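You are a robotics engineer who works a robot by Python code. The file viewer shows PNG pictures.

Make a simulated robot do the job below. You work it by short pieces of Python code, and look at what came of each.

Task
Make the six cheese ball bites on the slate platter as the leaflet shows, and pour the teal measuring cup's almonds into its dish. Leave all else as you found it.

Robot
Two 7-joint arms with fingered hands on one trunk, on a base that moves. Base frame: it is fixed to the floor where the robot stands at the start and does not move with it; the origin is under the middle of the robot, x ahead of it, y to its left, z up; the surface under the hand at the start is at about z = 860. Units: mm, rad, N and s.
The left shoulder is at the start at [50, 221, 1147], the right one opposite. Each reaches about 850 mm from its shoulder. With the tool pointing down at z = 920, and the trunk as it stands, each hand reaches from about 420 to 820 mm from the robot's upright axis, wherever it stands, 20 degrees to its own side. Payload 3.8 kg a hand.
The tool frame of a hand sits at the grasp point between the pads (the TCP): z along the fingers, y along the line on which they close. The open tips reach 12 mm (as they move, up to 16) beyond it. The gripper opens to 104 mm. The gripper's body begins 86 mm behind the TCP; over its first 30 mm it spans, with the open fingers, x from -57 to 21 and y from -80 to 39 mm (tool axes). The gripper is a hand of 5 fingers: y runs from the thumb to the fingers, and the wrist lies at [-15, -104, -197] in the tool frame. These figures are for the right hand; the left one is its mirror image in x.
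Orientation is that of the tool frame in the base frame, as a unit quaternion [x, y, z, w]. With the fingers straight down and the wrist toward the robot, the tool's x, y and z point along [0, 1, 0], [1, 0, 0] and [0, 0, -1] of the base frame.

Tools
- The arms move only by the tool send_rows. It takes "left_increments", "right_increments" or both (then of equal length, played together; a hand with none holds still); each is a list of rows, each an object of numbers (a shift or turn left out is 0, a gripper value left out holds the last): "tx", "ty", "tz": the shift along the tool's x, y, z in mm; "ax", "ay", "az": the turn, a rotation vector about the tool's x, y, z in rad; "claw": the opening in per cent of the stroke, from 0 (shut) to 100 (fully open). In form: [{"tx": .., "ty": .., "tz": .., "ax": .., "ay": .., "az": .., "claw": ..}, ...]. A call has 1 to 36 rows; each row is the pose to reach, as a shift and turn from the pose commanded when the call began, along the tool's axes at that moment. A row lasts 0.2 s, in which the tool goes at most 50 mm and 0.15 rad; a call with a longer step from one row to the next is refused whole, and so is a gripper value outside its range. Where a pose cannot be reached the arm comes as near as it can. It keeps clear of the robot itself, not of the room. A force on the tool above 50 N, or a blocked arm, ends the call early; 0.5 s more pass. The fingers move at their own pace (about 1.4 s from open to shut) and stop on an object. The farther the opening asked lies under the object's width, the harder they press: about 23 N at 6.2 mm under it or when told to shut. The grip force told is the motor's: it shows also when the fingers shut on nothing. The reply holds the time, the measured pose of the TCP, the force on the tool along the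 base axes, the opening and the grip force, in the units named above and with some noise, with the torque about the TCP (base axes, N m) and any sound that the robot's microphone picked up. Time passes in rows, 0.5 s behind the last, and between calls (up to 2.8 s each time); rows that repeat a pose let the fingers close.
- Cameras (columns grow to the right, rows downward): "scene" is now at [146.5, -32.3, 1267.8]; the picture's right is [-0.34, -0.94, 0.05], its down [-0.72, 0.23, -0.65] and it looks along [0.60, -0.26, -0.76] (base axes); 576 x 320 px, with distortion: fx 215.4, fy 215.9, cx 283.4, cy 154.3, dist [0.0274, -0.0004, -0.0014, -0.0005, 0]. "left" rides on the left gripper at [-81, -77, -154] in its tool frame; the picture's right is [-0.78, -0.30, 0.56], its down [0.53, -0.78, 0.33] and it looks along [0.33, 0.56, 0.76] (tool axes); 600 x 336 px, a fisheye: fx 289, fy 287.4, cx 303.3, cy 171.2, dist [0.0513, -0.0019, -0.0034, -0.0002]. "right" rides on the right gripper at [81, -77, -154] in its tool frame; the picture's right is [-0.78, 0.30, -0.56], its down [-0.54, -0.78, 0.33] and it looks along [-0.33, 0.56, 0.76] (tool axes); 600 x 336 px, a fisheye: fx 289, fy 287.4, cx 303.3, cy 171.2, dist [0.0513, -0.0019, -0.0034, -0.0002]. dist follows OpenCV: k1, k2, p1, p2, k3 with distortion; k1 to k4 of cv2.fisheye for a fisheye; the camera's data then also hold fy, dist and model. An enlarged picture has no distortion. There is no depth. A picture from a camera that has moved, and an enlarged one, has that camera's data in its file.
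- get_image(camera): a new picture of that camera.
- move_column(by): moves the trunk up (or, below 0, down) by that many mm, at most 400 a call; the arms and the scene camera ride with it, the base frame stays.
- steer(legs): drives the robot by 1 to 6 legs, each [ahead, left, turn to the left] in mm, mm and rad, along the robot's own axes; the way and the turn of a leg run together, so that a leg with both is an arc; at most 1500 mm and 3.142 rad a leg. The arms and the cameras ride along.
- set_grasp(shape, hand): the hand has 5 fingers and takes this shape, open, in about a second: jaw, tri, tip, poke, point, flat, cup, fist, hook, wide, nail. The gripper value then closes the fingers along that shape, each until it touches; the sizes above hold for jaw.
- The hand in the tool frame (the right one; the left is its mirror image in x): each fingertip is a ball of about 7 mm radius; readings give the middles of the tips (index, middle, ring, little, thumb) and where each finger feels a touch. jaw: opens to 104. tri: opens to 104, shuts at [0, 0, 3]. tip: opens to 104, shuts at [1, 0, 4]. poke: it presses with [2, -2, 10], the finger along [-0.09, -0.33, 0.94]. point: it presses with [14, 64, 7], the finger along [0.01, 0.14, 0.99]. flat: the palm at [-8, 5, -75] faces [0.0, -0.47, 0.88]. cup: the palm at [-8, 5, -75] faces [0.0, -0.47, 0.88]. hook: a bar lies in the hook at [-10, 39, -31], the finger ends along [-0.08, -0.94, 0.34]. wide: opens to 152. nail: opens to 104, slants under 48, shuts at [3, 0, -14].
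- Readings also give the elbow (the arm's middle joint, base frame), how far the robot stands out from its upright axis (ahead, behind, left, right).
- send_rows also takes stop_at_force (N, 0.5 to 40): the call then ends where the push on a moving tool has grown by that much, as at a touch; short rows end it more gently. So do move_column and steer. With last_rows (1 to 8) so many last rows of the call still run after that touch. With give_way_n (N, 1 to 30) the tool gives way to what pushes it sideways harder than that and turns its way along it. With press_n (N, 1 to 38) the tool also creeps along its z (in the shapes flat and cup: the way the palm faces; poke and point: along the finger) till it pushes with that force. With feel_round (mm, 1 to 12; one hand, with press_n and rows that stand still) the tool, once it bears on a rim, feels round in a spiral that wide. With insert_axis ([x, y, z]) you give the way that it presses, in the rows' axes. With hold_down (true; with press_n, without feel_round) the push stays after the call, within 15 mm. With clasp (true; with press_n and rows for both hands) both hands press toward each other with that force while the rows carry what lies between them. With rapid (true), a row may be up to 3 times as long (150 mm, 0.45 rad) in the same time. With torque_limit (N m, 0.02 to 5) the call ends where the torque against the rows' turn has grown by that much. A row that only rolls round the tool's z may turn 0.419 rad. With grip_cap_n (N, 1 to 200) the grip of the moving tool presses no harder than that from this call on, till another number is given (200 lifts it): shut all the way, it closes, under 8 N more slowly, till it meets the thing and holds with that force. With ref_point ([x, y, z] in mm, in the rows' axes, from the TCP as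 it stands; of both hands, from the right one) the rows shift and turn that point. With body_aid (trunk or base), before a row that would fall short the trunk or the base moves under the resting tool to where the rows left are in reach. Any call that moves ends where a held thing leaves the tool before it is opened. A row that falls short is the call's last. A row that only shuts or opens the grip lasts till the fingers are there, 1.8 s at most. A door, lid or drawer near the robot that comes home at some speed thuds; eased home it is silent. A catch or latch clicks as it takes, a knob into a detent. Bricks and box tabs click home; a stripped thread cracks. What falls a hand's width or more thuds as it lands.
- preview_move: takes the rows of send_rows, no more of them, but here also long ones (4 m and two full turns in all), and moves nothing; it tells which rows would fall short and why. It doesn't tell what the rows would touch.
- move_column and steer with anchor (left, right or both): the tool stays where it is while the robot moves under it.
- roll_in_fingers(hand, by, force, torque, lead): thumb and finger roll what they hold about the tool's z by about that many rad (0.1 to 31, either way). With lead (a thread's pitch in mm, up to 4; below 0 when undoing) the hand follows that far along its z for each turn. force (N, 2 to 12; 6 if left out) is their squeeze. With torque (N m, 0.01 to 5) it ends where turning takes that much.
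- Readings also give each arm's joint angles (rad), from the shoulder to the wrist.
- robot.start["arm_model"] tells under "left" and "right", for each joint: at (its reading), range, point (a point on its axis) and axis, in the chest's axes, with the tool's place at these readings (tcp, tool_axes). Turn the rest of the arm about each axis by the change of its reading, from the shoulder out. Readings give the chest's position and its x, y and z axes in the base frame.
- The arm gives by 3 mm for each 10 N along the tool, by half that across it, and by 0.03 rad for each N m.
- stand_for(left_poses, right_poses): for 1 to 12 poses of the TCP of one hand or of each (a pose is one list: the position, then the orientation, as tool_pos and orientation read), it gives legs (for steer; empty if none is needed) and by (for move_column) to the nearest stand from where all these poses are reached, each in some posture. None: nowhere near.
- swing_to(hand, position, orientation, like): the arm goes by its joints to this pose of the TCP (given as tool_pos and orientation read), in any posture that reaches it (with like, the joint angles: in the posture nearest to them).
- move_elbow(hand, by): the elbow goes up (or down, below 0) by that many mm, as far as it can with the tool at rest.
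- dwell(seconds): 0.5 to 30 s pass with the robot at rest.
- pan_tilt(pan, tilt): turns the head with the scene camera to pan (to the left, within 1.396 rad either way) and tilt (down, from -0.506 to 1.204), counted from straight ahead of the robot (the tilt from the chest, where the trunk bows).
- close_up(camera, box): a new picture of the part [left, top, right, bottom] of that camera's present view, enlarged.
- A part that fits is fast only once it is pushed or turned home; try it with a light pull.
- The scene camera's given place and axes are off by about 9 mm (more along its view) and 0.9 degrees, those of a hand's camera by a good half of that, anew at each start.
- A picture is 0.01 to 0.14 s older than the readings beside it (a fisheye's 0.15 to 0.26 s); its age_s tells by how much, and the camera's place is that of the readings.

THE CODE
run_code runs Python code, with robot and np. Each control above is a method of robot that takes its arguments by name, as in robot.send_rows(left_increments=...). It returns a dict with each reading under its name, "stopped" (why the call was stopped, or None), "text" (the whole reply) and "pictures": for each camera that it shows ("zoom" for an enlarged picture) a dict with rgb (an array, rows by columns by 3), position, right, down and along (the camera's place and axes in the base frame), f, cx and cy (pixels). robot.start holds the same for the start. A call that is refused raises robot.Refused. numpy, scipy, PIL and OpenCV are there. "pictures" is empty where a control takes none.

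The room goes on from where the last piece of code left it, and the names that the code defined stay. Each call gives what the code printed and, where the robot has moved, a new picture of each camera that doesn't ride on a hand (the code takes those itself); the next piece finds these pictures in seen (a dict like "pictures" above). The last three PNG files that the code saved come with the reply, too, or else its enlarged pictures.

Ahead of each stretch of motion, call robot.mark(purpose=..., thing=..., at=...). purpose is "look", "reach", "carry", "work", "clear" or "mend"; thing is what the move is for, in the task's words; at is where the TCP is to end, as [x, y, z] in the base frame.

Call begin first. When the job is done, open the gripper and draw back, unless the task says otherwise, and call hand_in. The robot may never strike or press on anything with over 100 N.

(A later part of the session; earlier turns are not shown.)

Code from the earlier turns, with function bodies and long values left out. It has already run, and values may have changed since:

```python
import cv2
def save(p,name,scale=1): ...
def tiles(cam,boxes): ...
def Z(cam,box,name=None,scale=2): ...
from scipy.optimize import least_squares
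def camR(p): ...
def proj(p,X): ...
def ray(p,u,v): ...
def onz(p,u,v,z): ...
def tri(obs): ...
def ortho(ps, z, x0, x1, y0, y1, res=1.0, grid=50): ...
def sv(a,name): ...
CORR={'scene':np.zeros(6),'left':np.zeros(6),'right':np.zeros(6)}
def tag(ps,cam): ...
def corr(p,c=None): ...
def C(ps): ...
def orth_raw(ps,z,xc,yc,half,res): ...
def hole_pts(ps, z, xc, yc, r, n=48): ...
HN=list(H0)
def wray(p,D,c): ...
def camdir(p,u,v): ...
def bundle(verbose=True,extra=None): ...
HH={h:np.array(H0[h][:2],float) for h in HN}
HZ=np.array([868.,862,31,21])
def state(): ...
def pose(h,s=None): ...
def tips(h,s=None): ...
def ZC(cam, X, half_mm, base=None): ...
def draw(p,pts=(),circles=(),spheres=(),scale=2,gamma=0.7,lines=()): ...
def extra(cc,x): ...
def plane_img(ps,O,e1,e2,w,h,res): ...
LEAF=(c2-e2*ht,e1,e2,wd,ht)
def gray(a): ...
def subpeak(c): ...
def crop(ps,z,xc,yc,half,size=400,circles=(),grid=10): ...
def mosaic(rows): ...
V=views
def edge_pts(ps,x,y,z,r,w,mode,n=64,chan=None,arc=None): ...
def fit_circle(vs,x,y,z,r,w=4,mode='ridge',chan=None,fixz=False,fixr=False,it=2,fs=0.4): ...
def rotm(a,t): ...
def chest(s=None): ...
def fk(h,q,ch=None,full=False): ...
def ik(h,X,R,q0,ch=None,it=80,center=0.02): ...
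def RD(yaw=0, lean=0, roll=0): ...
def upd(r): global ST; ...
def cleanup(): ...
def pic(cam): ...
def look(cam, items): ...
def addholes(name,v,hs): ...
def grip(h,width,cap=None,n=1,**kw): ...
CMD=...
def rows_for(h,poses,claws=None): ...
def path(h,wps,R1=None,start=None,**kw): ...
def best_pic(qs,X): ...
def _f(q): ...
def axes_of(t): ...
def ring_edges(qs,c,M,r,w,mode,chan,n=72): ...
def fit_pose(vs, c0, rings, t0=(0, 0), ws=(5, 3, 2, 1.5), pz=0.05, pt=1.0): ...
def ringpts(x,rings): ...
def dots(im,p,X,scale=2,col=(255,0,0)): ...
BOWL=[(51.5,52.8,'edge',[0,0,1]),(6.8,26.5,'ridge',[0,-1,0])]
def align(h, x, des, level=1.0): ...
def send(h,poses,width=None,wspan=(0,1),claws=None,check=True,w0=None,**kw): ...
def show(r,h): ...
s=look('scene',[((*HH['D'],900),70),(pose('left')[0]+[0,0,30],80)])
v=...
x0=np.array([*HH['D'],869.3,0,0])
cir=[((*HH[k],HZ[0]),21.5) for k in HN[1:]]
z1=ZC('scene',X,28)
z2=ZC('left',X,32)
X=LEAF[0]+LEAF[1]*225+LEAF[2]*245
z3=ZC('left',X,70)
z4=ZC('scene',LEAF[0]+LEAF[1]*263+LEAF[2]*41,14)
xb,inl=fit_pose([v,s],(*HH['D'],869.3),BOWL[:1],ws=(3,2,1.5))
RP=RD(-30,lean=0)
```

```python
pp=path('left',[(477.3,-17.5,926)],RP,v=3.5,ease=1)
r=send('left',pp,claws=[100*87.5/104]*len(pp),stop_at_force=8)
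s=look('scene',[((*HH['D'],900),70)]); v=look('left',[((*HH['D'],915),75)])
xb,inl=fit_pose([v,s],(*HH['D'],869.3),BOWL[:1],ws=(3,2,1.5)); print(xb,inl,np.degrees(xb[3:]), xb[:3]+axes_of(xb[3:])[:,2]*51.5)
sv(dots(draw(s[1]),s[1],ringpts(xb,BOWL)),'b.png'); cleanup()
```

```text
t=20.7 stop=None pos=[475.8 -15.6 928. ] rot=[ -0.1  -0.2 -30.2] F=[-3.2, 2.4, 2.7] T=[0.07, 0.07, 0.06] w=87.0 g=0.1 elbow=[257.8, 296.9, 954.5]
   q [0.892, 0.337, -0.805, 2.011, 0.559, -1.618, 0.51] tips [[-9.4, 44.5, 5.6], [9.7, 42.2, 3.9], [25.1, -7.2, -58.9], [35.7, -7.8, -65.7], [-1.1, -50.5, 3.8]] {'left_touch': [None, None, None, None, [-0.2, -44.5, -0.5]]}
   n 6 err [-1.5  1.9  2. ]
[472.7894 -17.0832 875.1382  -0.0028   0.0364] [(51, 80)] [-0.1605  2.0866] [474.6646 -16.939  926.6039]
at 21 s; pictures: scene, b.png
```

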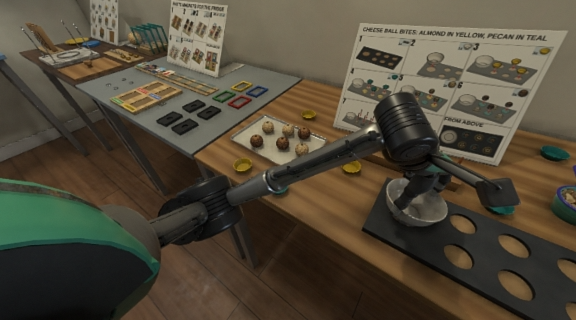

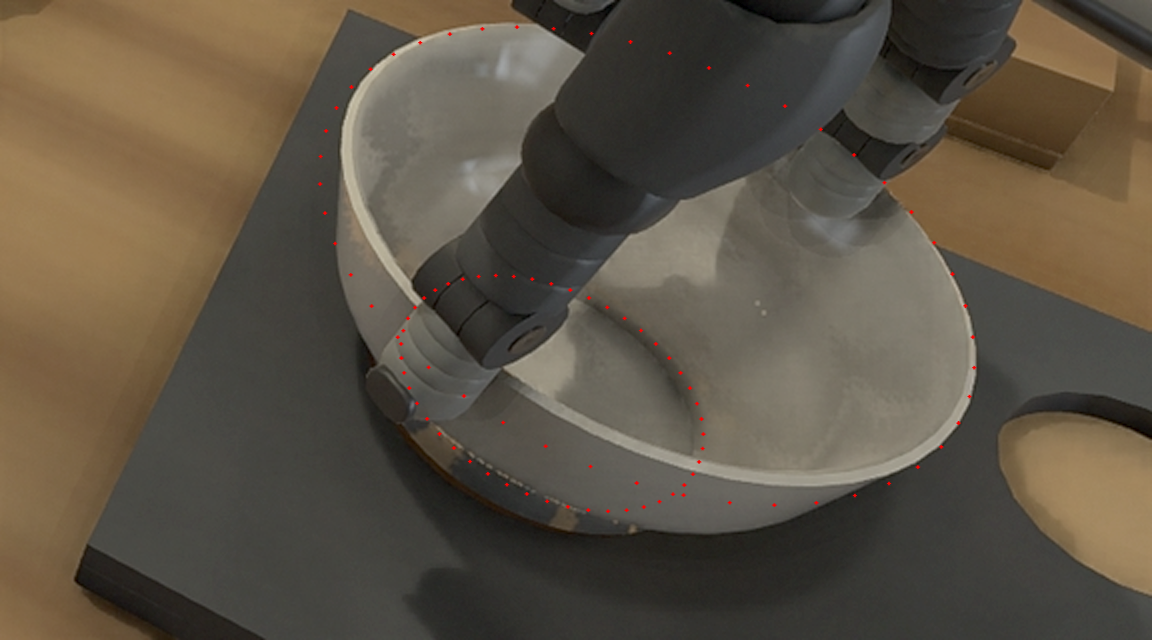

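```python
for t0 in ((0.05,0.1),(0.08,0.14)):
    xb,inl=fit_pose([v,s],(*HH['D'],873),BOWL[:1],t0=t0,ws=(7,5,3,2,1.5)); print(xb,inl,np.degrees(xb[3:]), xb[:3]+axes_of(xb[3:])[:,2]*51.5)
cir=[((*HH[k],HZ[0]),21.5) for k in HN[1:]]+[((*HH['D'],HZ[0]),30.5)]
sv(dots(draw(v[1],circles=cir),v[1],ringpts(xb,BOWL+[(0,28.7)])),'a.png'); sv(dots(draw(s[1],circles=cir),s[1],ringpts(xb,BOWL+[(0,28.7)])),'b.png')
```

```text
[474.8744 -16.4914 873.6018   0.0503   0.0965] [(89, 104)] [2.8823 5.5301] [479.8353 -19.077  924.797 ]
[474.8791 -16.4901 873.6044   0.0503   0.0963] [(89, 104)] [2.8841 5.5193] [479.8303 -19.0773 924.8005]
at 21 s; pictures: a.png, b.png
```

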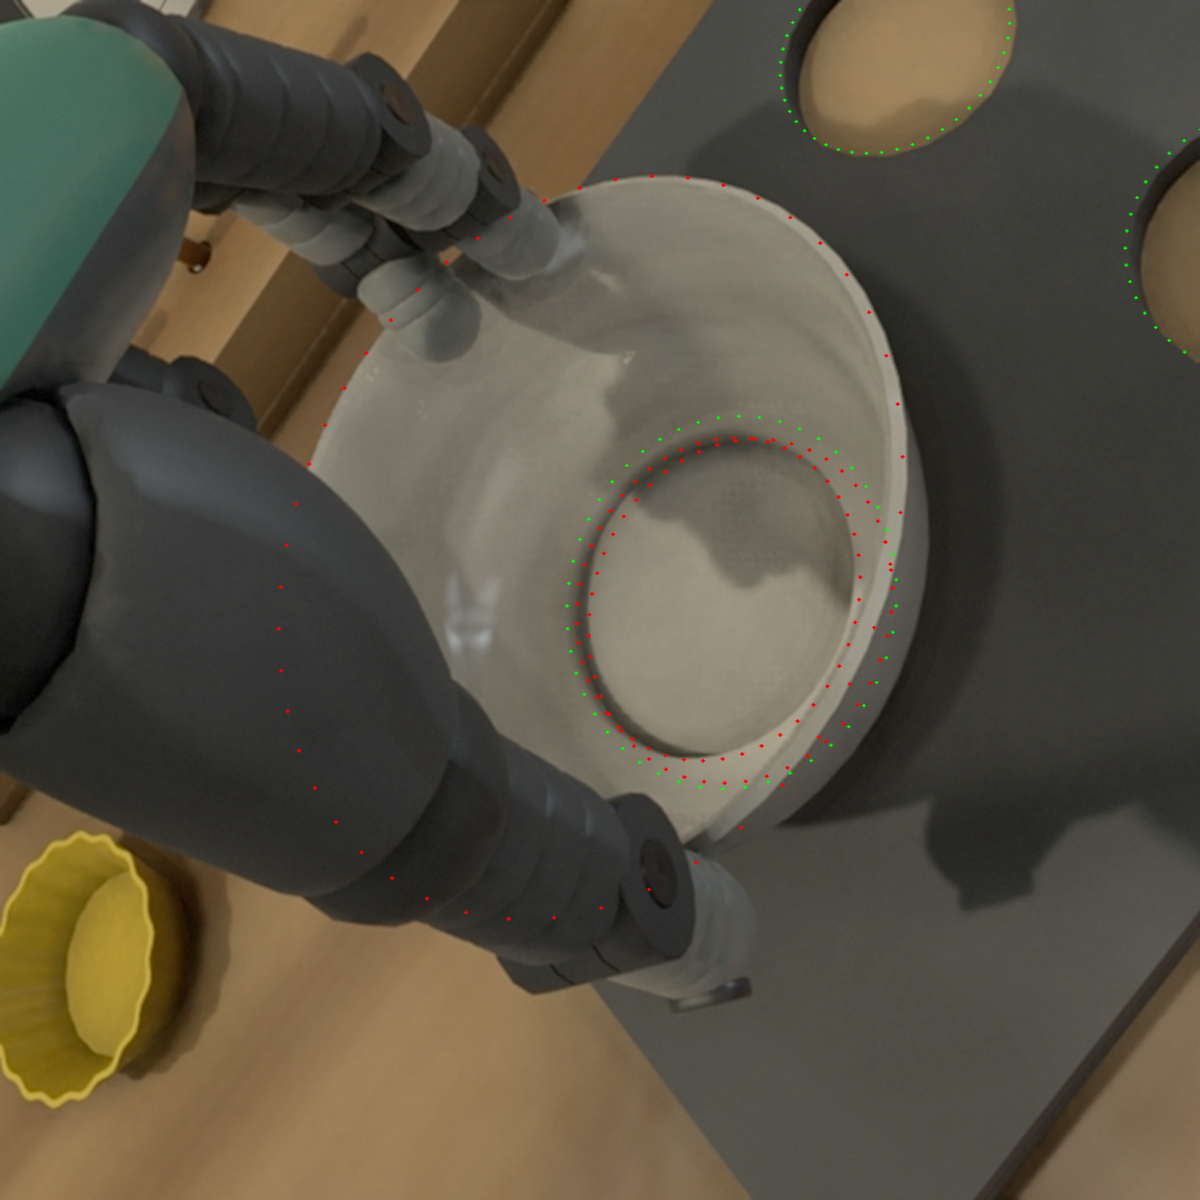

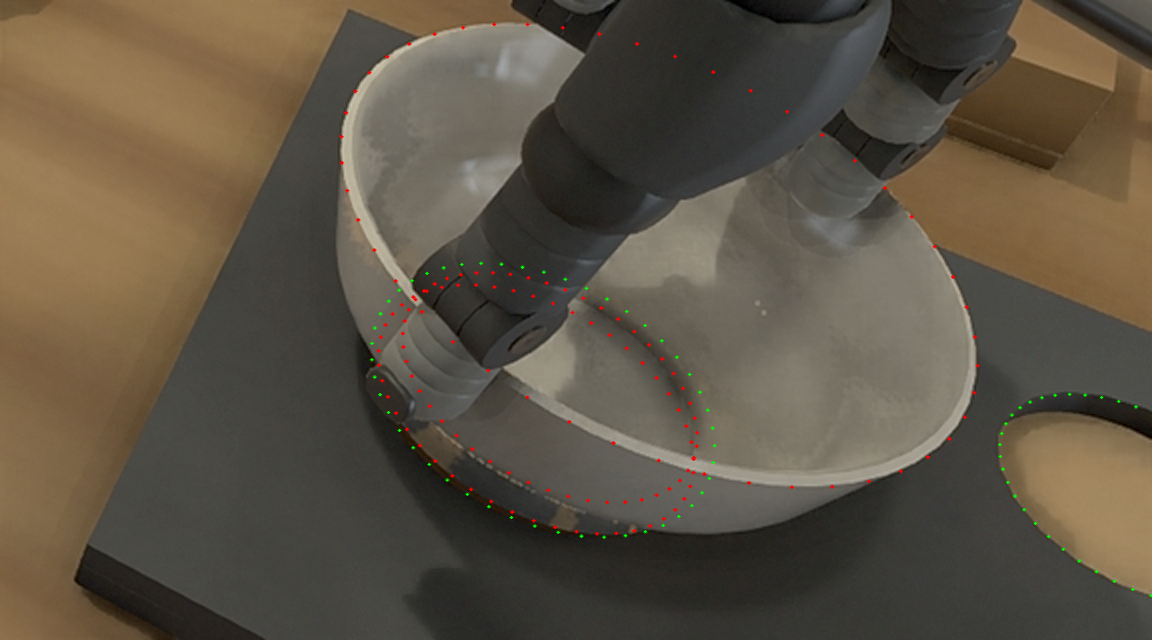

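```python
robot.mark(purpose='mend',thing='dish',at=[473,-15,952])
c=CMD['left'][0]
r=send('left',path('left',[c+[-3.5,2,6],c+[-4,2.3,26]],RP,v=5,blend=4))
s=look('scene',[((*HH['D'],900),70)]); v=look('left',[((*HH['D'],915),75)])
xb,inl=fit_pose([v,s],(*HH['D'],870),BOWL[:1],ws=(7,5,3,2,1.5)); print(xb,inl,np.degrees(xb[3:]), xb[:3]+axes_of(xb[3:])[:,2]*51.5)
sv(dots(draw(v[1],circles=cir),v[1],ringpts(xb,BOWL)),'a.png'); sv(dots(draw(s[1],circles=cir),s[1],ringpts(xb,BOWL)),'b.png'); cleanup()
```

```text
t=21.4 stop=stopped in row 1 (left hand): the held thing left the tool; the commanded pose is now the measured one pos=[476.2 -16.2 927.5] rot=[  0.1  -0.2 -30.2] F=[-0.2, -0.1, 0.4] T=[0.03, -0.01, -0.02] w=85.6 g=0.1 elbow=[257.4, 298.1, 955.1]
   q [0.89, 0.337, -0.805, 2.011, 0.557, -1.616, 0.51] tips [[-8.0, 49.1, 3.1], [9.1, 51.1, 4.1], [25.6, -7.4, -55.2], [36.3, -7.7, -60.8], [-0.4, -51.6, 2.1]] {'left_touch': [[-13.0, 54.6, 10.4], None, None, None, None]}
   n 8 err [  2.9  -1.  -24.5]
[471.2438 -18.0292 877.5014  -0.0292  -0.0484] [(35, 58)] [-1.6739 -2.7742] [468.7515 -16.5255 928.919 ]
at 21 s; pictures: scene, a.png, b.png
```

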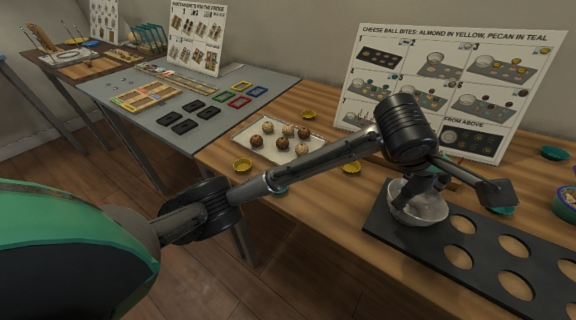

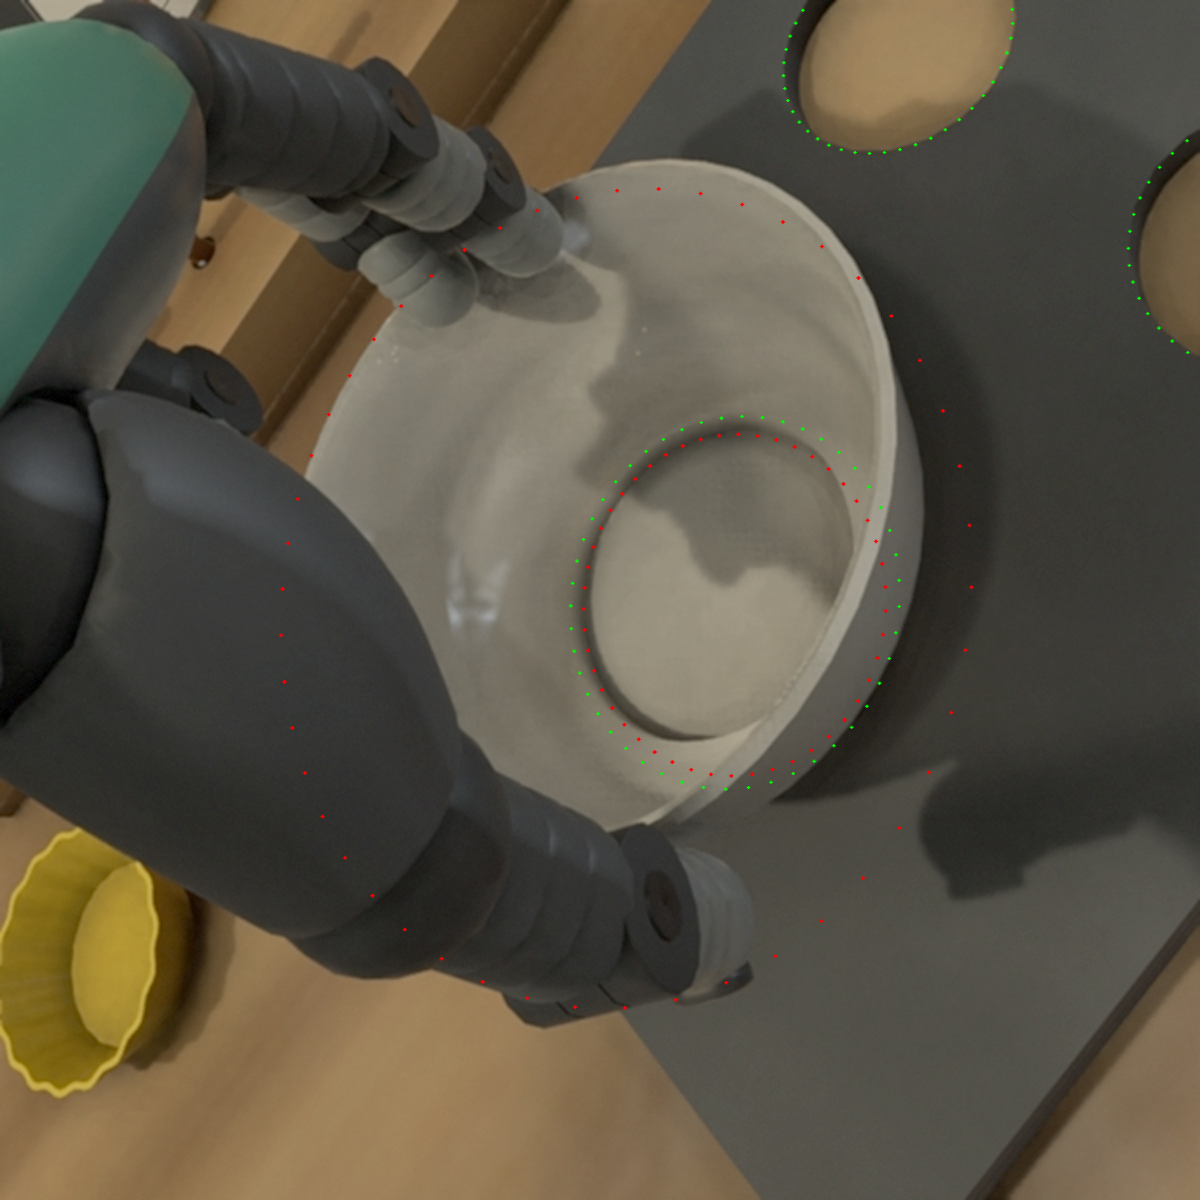

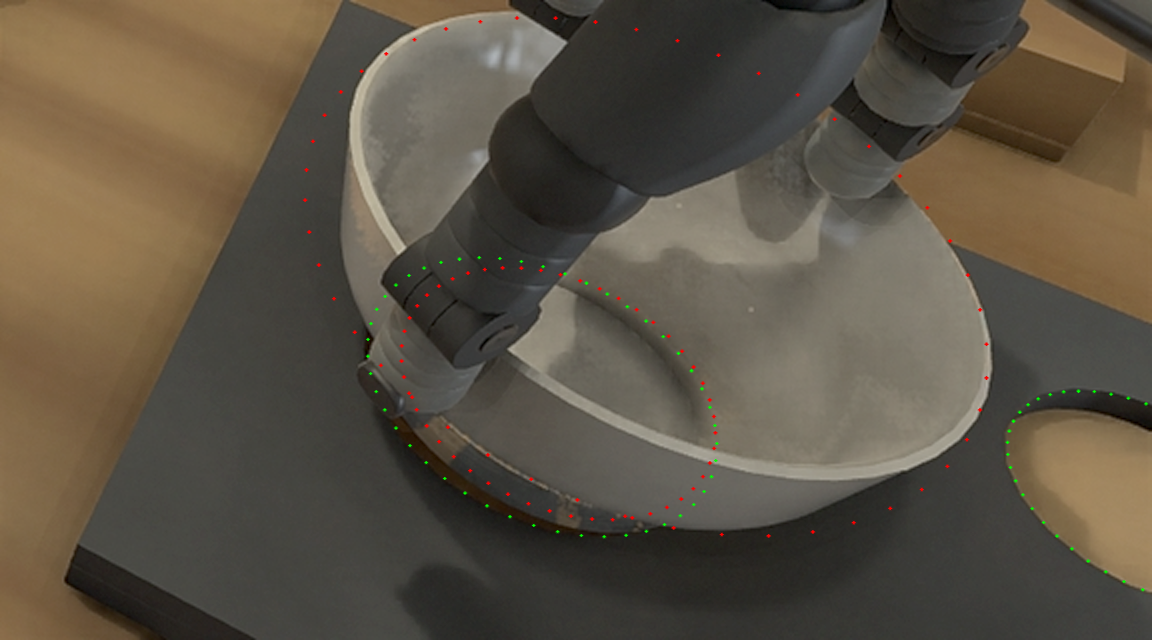

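```python
c=CMD['left'][0]
r=send('left',path('left',[c+[-2,1,8],c+[-2,1,26]],RP,v=4.5,blend=4))
s=look('scene',[((*HH['D'],900),70)]); v=look('left',[((*HH['D'],915),75)])
for t0 in ((0,0),(0.05,0.1)):
    xb,inl=fit_pose([v,s],(*HH['D'],870),BOWL[:1],t0=t0,ws=(7,5,3,2,1.5)); print(xb,inl,np.degrees(xb[3:]), xb[:3]+axes_of(xb[3:])[:,2]*51.5)
sv(dots(draw(v[1],circles=cir),v[1],ringpts(xb,BOWL)),'a.png'); sv(dots(draw(s[1],circles=cir),s[1],ringpts(xb,BOWL)),'b.png'); cleanup()
```

```text
t=23.3 stop=None pos=[473.8 -14.9 951.7] rot=[ -0.1  -0.2 -30.2] F=[-0.3, 0.3, 0.4] T=[-0.01, -0.01, 0.03] w=87.7 g=0.0 elbow=[270.5, 293.5, 963.6]
   q [0.935, 0.318, -0.778, 2.025, 0.59, -1.681, 0.515] tips [[-8.0, 49.1, 3.1], [9.1, 51.1, 4.1], [25.6, -7.4, -55.2], [36.3, -7.7, -60.8], [-0.1, -51.8, 3.1]] {}
   n 8 err [-0.4  0.3 -1.8]
[476.8395 -16.8937 869.5736  -0.0002  -0.001 ] [(90, 118)] [-0.0116 -0.0596] [476.7859 -16.8833 921.0736]
[476.8325 -16.8831 869.5825  -0.      -0.0011] [(90, 118)] [-0.0015 -0.0617] [476.777  -16.8818 921.0825]
at 23 s; pictures: scene, a.png, b.png
```

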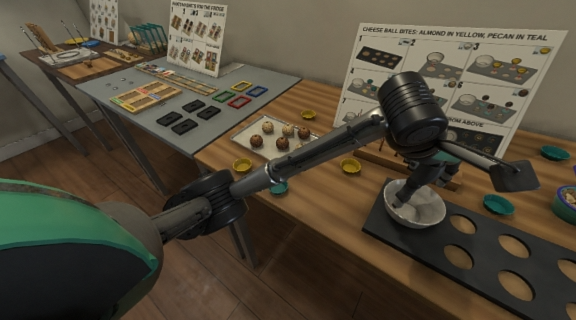

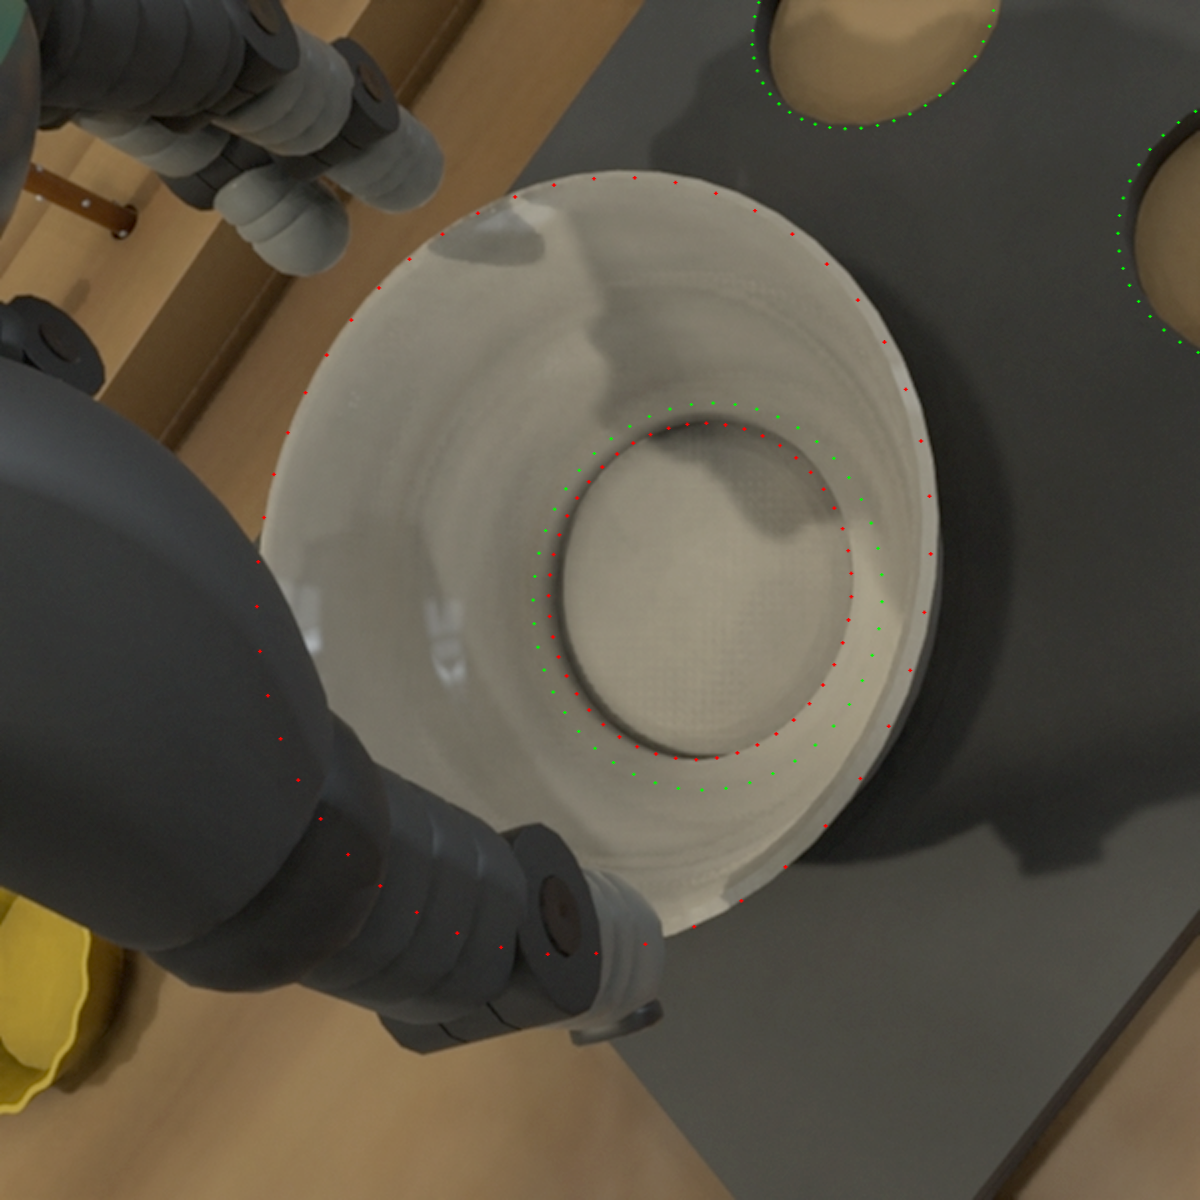

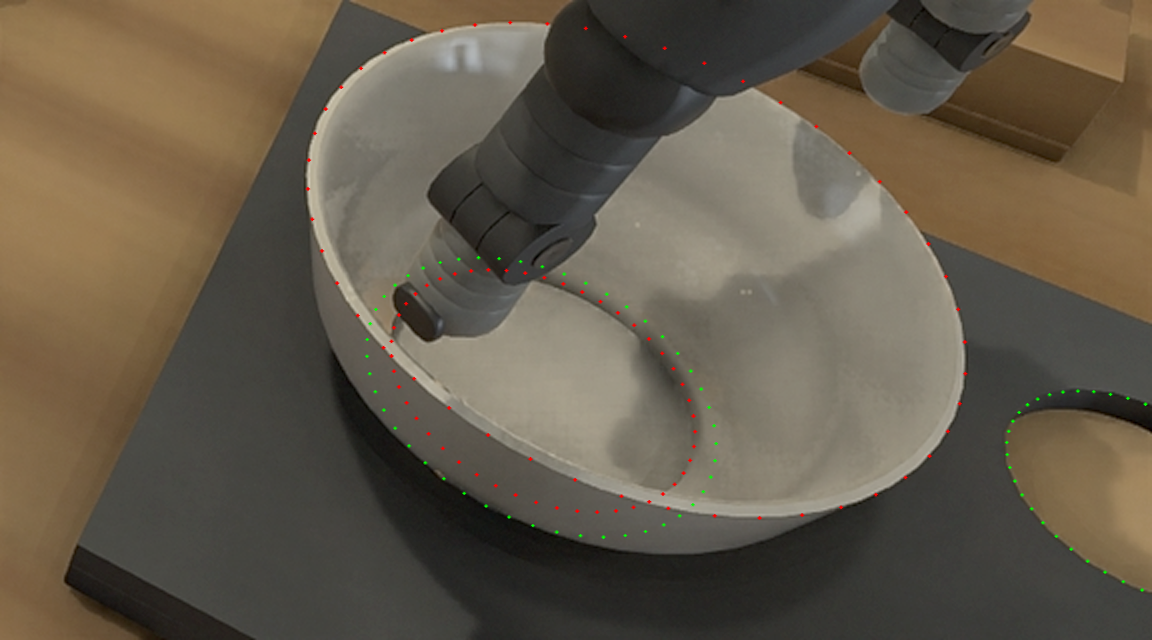

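```python
CUP=[(14.5,24.1,'ridge',[0,1,0])]
Y1=fit_circle([V['P0'],V['P3'],V['L1'],V['L2']],557,125.4,876,24.1)[0]; print(Y1)
Y2=fit_circle([V['P2'],V['P3']],424.3,377.7,876,24.1,fixz=True)[0]; print(Y2)
Y3=fit_circle([V['P0'],V['P3']],727,331,876,24.1,fixz=True)[0]; print(Y3)
robot.mark(purpose='reach',thing='yellow cup',at=[557,125,877])
RB=RD(-45)
r=send('left',path('left',[(515,60,955),(Y1[0],Y1[1],935),(Y1[0],Y1[1],900)],RB,rspan=(0,0.7),blend=30),width=64)
v=look('left',[(Y1[:3],45)]); s=look('scene',[(Y1[:3]+[0,0,10],50)])
print(fit_circle([v],*Y1,fixr=True),fit_circle([v],*Y1,fixz=True)); print(tips('left').round(1))
sv(draw(v[1],circles=[(Y1[:3],24.1)],spheres=[(x,7) for x in tips('left')[[0,1,4]]],scale=1.5),'a.png'); sv(draw(s[1],circles=[(Y1[:3],24.1)],spheres=[(x,7) for x in tips('left')[[0,1,4]]]),'b.png'); cleanup()
```

```text
[557.6  125.25 875.28  24.16]
[424.1  376.4  876.    24.09]
[728.47 330.97 876.    23.96]
t=25.4 stop=None pos=[557.5 127.8 899.1] rot=[ -0.1   0.2 -44.7] F=[0.2, 0.4, 0.7] T=[0.05, 0.02, 0.0] w=64.2 g=0.1 elbow=[231.9, 367.0, 968.2]
   q [0.843, 0.571, -0.538, 1.733, 0.976, -1.393, -0.155] tips [[-8.0, 37.4, 4.3], [9.0, 38.6, 4.1], [25.2, -6.8, -55.7], [37.4, -8.3, -61.9], [1.1, -39.2, 2.8]] {}
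   n 8 err [-0.1  2.5 -0.9]
(array([556.46, 125.71, 875.46,  24.16]), 63, 64) (array([556.57, 125.71, 875.28,  24.17]), 63, 64)
[[578.4  95.8 894.7]
 [591.2 107.  894.8]
 [570.6 150.5 954.7]
 [578.2 160.2 960.9]
 [530.4 156.2 896.4]]
at 25 s; pictures: scene, a.png, b.png
```

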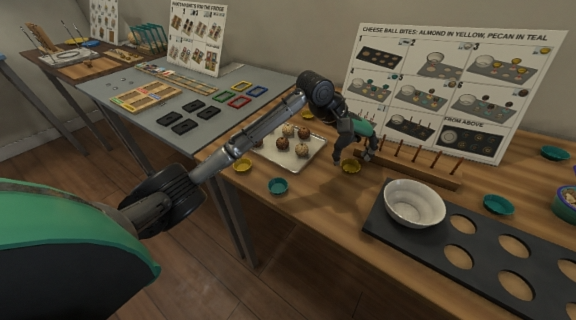

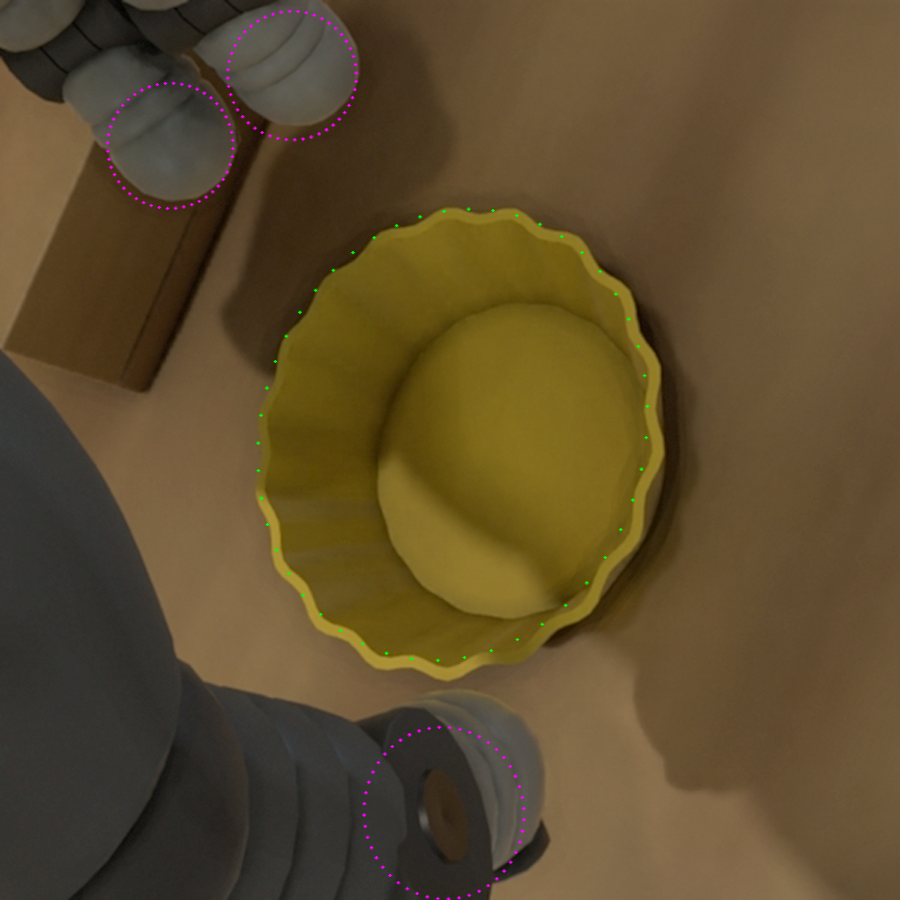

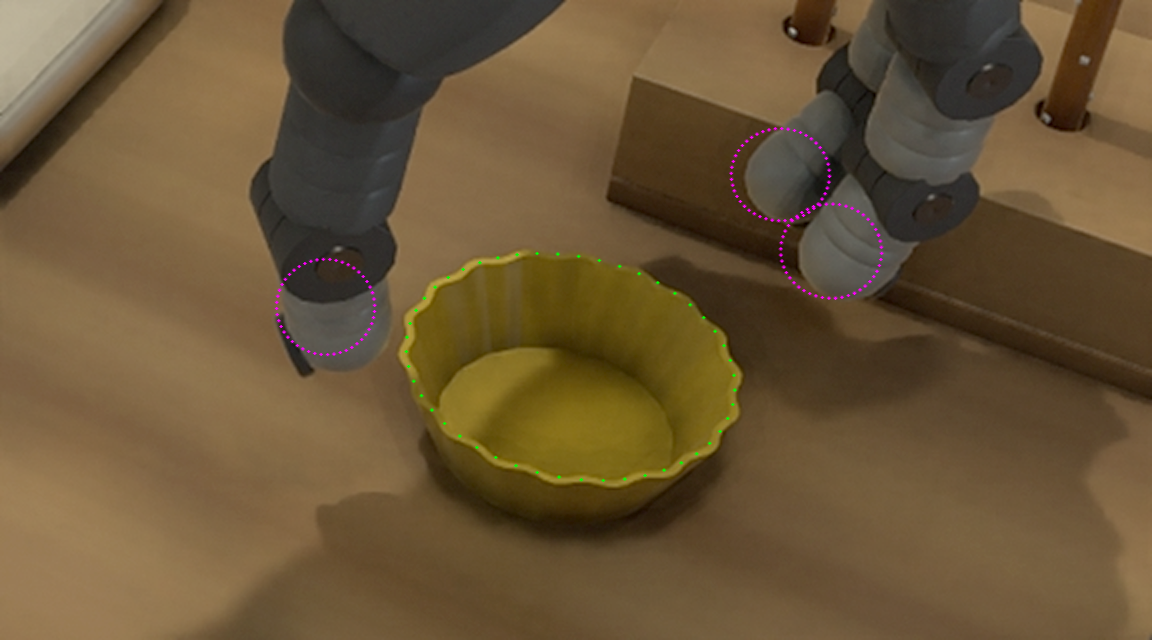

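```python
def bias(h,k=0.8): return (CMD[h][0]-pose(h)[0])*[k,k,0]
def cupfit(h,c0,t0=(0,0),scene=True):
    v=look(h,[(np.array(c0)+[0,0,10],42)]); vs=[v]
    if scene:
        s=look('scene',[(np.array(c0)+[0,0,10],36)])
        if len(s)>1: vs.append(s)
    x,inl=fit_pose(vs,c0,CUP+[(0.6,17.5,'edge',None)],t0=t0,ws=(4,2.5,1.5,1.5),pz=0.1,pt=3)
    print('cup',x[:3].round(1),'tilt',np.degrees(x[3:]).round(1),inl)
    ims=[cv2.resize(dots(draw(u[1],scale=2),u[1],ringpts(x,CUP+[(0.6,17.5)])),None,fx=640/u[1]['rgb'].shape[0]/2,fy=640/u[1]['rgb'].shape[0]/2,interpolation=cv2.INTER_AREA) for u in vs]
    sv(np.hstack([i[:640] for i in ims]),'a.png'); cleanup()
    return x
g=np.array([556.8,125.6,878.0])
r=send('left',path('left',[g+bias('left')],RB,v=10))
r=grip('left',36,cap=5)
xc=cupfit('left',(556.8,125.6,861))
```

```text
t=26.8 stop=None pos=[556.3 124.5 877.6] rot=[ -0.1   0.2 -44.7] F=[-0.1, -0.8, 0.3] T=[-0.01, 0.04, -0.02] w=64.4 g=0.1 elbow=[228.6, 368.1, 960.1]
   q [0.805, 0.567, -0.552, 1.723, 0.955, -1.347, -0.168] tips [[-8.0, 37.4, 4.3], [9.0, 38.6, 4.1], [25.2, -6.8, -55.7], [36.0, -7.9, -62.1], [0.4, -40.6, 3.2]] {}
   n 5 err [-0.6  0.9 -0.4]
t=28.2 stop=None pos=[556.3 124.4 877.7] rot=[ -0.1   0.2 -44.7] F=[0.3, 0.4, -0.1] T=[0.0, -0.01, 0.04] w=41.1 g=4.9 elbow=[228.6, 368.1, 960.1]
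   q [0.805, 0.567, -0.552, 1.723, 0.955, -1.347, -0.168] tips [[-8.9, 25.6, 3.3], [8.4, 26.8, 3.7], [24.9, -7.0, -61.5], [35.6, -7.9, -65.5], [0.1, -30.6, 2.9]] {'left_mean force': [0.08, -0.08, -0.15], 'left_touch': [[-6.4, 21.1, 1.8], [7.6, 22.0, 2.0], None, None, [0.7, -24.8, 0.4]]}
cup [557.4 123.8 862. ] tilt [0.  1.5] [(73, 124), (56, 121)]
at 28 s; pictures: scene, a.png
```

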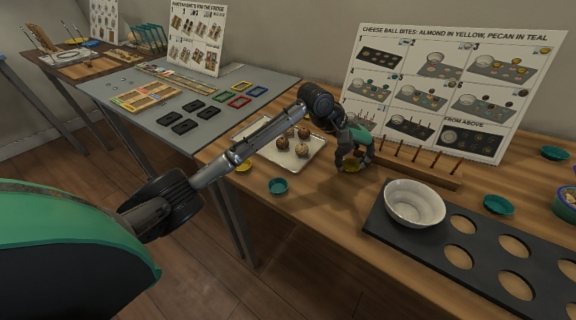

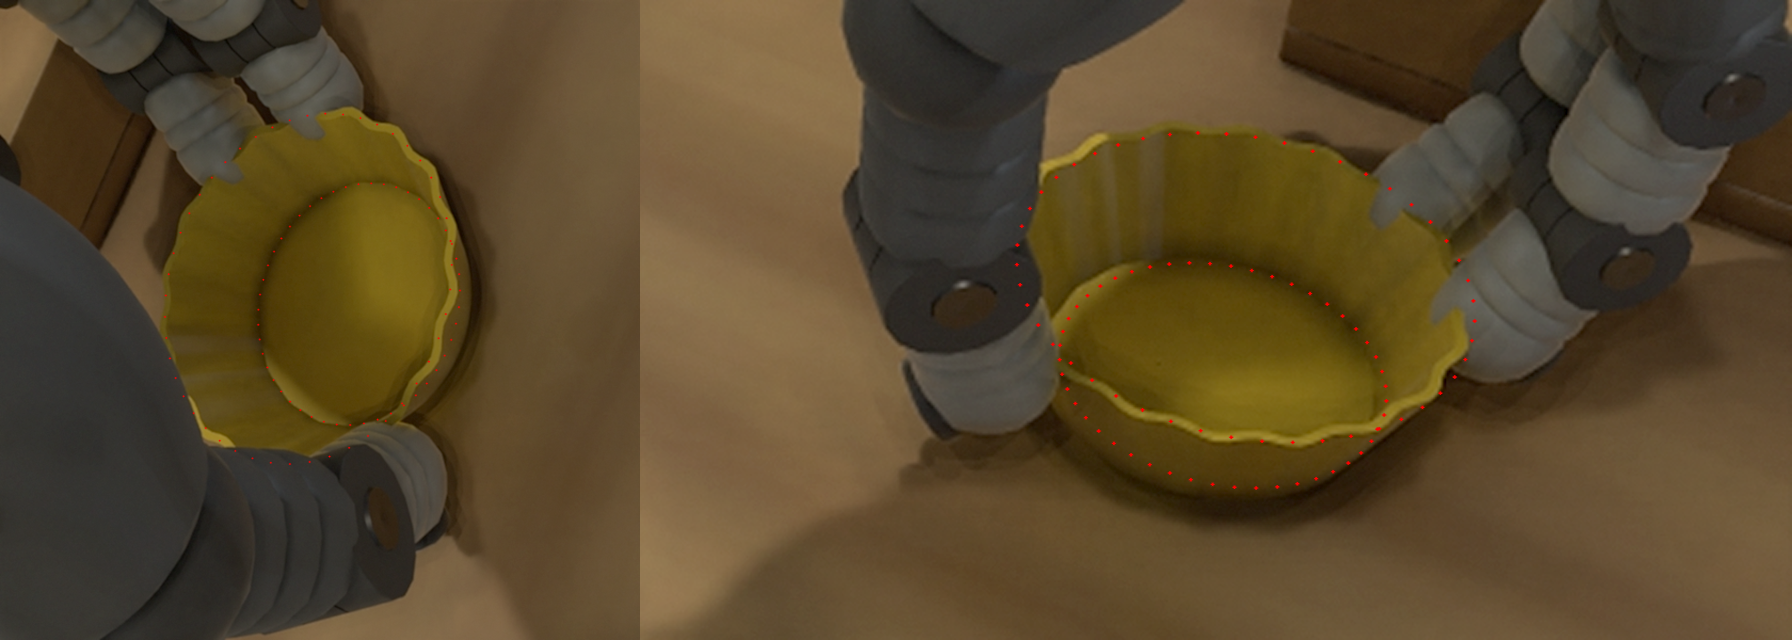

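```python
def inhand(h,x):
    p,R=pose(h); return R.inv().apply(x[:3]-p),R.inv().apply(axes_of(x[3:])[:,2])
def predict(h,ih):
    p,R=pose(h); n=R.apply(ih[1]); return p+R.apply(ih[0]),(-np.arcsin(n[1]),np.arcsin(n[0]))
ih=inhand('left',xc); print(ih)
def tcp_for(ih,des,R): return np.array(des,float)-R.apply(ih[0])
t=tcp_for(ih,(*HH['F1'],884),RB); c=CMD['left'][0]
robot.mark(purpose='carry',thing='yellow cup',at=[float(t[0]),float(t[1]),887])
r=send('left',path('left',[(c[0],c[1],960),(t[0],t[1],960),t],RB,blend=45,v=42))
xc=cupfit('left',*predict('left',ih)); print(inhand('left',xc),HH['F1'])
```

```text
(array([ 0.3965,  1.2905, 15.7039]), array([ 0.0147,  0.0152, -0.9998]))
t=30.9 stop=None pos=[ 428.1 -108.9  899.5] rot=[ -0.1   0.2 -44.7] F=[0.5, -0.6, 0.1] T=[0.02, 0.0, -0.05] w=40.8 g=5.1 elbow=[276.8, 262.3, 963.8]
   q [0.97, 0.227, -1.037, 1.93, 0.607, -1.487, 0.496] tips [[-8.9, 25.6, 3.3], [8.4, 26.8, 3.7], [25.2, -5.4, -64.0], [36.7, -6.0, -69.3], [-1.3, -29.9, 3.2]] {'left_touch': [[-6.9, 21.3, 2.2], [8.5, 21.8, 2.5], None, None, [-0.3, -24.7, -0.1]]}
   n 11 err [-1.7 -1.4 -0.2]
cup [ 432.5 -108.8  881.2] tilt [ 1.5 -0.7] [(79, 131), (60, 114)]
(array([ 3.1998,  3.1571, 18.2363]), array([-0.03  ,  0.0063, -0.9995])) [ 431.0169 -108.1253]
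at 31 s; pictures: scene, a.png
```

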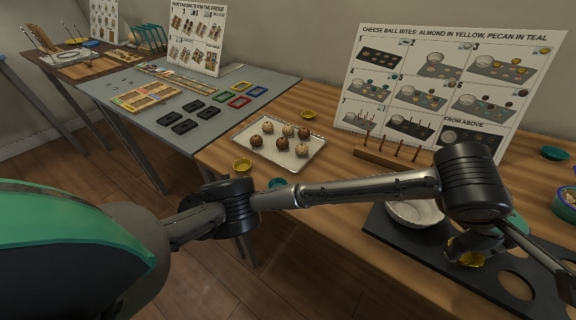

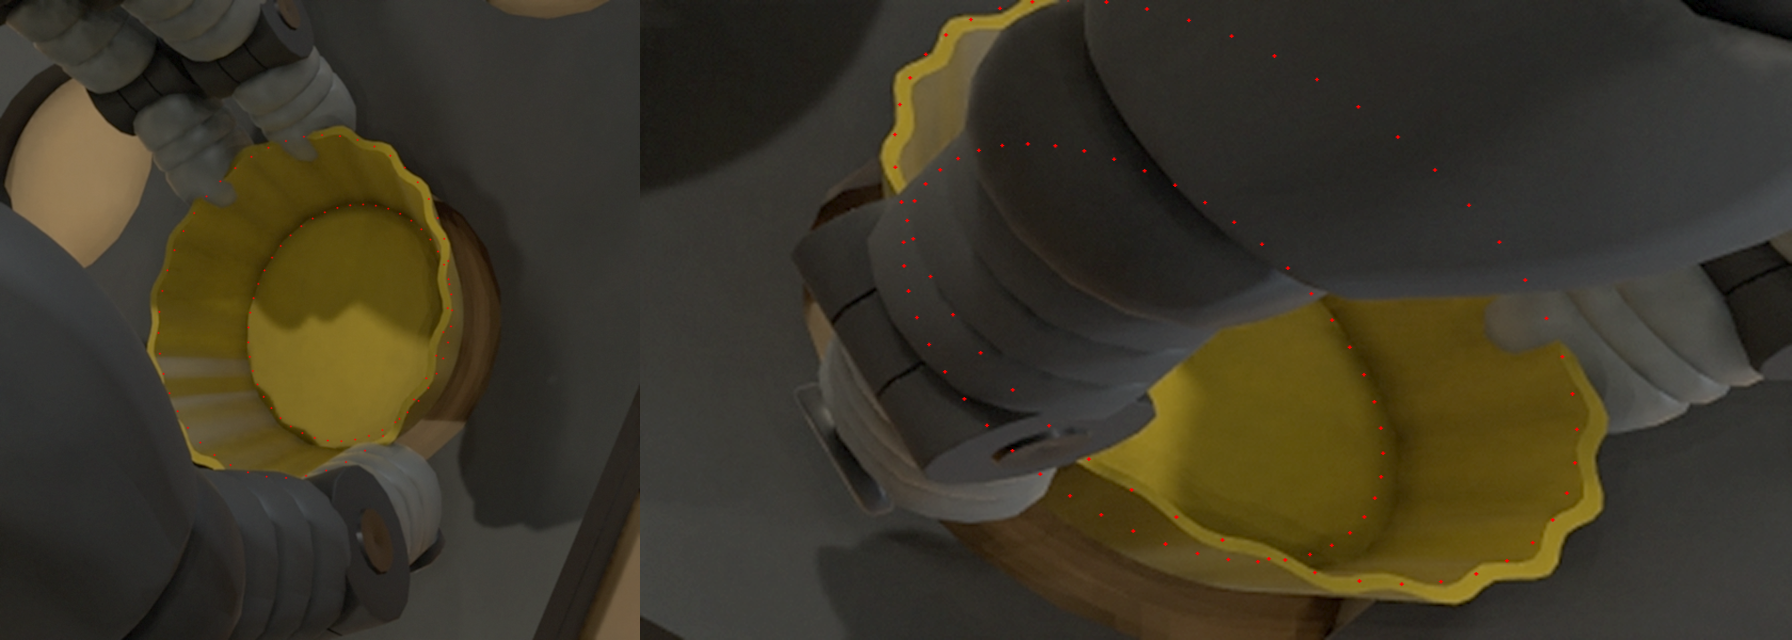

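```python
def cupfit(h,c0,t0=(0,0),scene=False,pz=10,refs=(),sv_=True):
    items=[(np.array(c0)+[0,0,10],42)]+[((*HH[k],872),34) for k in refs]
    v=look(h,items); vs=[v]
    if scene:
        s=look('scene',[(np.array(c0)+[0,0,10],36)])
        if len(s)>1: vs.append(s)
    x,inl=fit_pose(vs,c0,CUP+[(0.6,17.5,'edge',None)],t0=t0,ws=(4,2.5,1.5,1.5),pz=pz,pt=3)
    print('cup',x[:3].round(1),'tilt',np.degrees(x[3:]).round(1),inl)
    offs=[]
    for k in refs:
        o=holeoff(v,k)
        if o is not None: offs.append(o)
    ims=[cv2.resize(dots(draw(u[1],scale=2),u[1],ringpts(x,CUP+[(0.6,17.5)])),None,fx=700/u[1]['rgb'].shape[0]/2,fy=700/u[1]['rgb'].shape[0]/2,interpolation=cv2.INTER_AREA) for u in vs]
    if sv_: sv(np.hstack([i[:700] for i in ims]),'a.png')
    cleanup()
    return x,(np.mean(offs,0) if offs else np.zeros(2))
def holeoff(v,k):
    D=hole_pts(v[1:],HZ[1],*HH[k],21.5)
    if D is None: print(' ref',k,'none'); return None
    o,W=wray(v[0],D,CORR[v[0]['cam']])
    def res(c):
        d=[np.linalg.norm((o+W*((z-o[2])/W[:,2])[:,None])[:,:2]-c,axis=1) for z in HZ[:2]]
        return np.maximum(*d)-HZ[3]
    s=least_squares(res,HH[k],loss='cauchy',f_scale=0.3); n=(np.abs(res(s.x))<0.5).sum()
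    print(' ref',k,(s.x-HH[k]).round(1),n,len(D))
    return s.x-HH[k] if n>=22 else None
ih=(np.array([0.8,1.6,16.4]),ih[1])
xc,ro=cupfit('left',*predict('left',ih),refs=('F2','B1','B2')); print(inhand('left',xc),HH['F1'])
```

```text
cup [ 431.3 -108.9  883.1] tilt [1.4 0.6] [(48, 72), (39, 63)]
 ref F2 [ 0.9 -1.6] 48 48
 ref B1 [ 1.5 -1.1] 23 48
 ref B2 [ 1.4 -1.8] 41 48
(array([ 2.3497,  2.3306, 16.3865]), array([-0.0131,  0.0216, -0.9997])) [ 431.0169 -108.1253]
at 31 s; pictures: a.png
```

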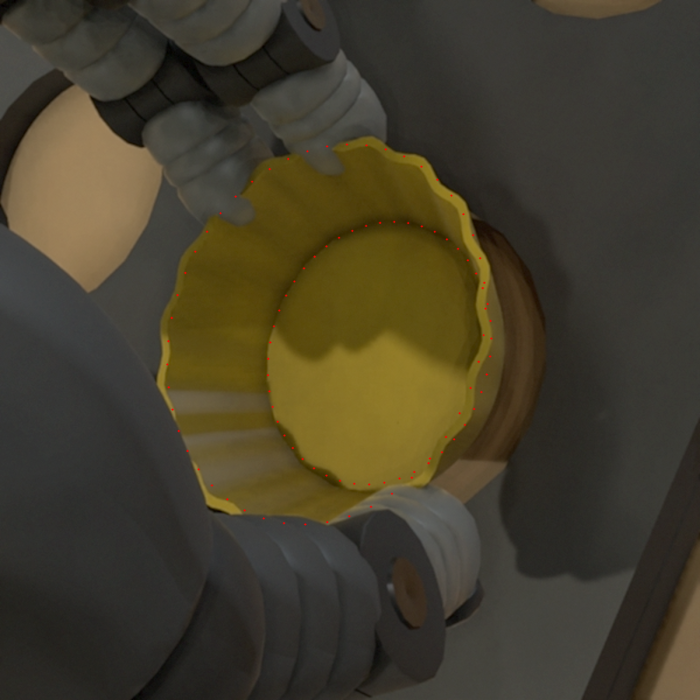

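```python
def lower(h,xc,des_xy,zb,f=2.5,level=0.):
    X,R=align(h,xc,[des_xy[0],des_xy[1],zb],level)
    c=CMD[h][0]; mid=np.array([X[0],X[1],c[2]-0.3*(c[2]-X[2])])
    return send(h,path(h,[mid,X],R,v=5,ease=1,blend=3,rspan=(0,0.5)),stop_at_force=f)
r=lower('left',xc,HH['F1']+[0.7,-0.8],870.0)
ih=inhand('left',xc) if False else (np.array([2.3,2.3,16.4]),ih[1])
xc,_=cupfit('left',*predict('left',ih))
```

```text
t=32.0 stop=None pos=[ 429.8 -107.7  887. ] rot=[ -0.2   0.2 -44.7] F=[0.2, 0.2, 2.5] T=[-0.07, -0.05, 0.0] w=41.0 g=5.0 elbow=[268.5, 266.1, 959.3]
   q [0.949, 0.237, -1.049, 1.923, 0.59, -1.456, 0.489] tips [[-8.9, 25.6, 3.3], [8.4, 26.8, 3.7], [25.2, -5.4, -64.0], [36.7, -6.0, -69.3], [-1.3, -29.9, 3.2]] {'left_touch': [[-9.2, 24.9, 6.3], [9.1, 22.9, 3.7], None, None, [-0.2, -25.2, 0.1]]}
   n 4 err [-0.4 -0.1  0.4]
cup [ 430.7 -107.9  870.6] tilt [1.5 1. ] [(44, 70), (39, 65)]
at 32 s; pictures: scene, a.png
```

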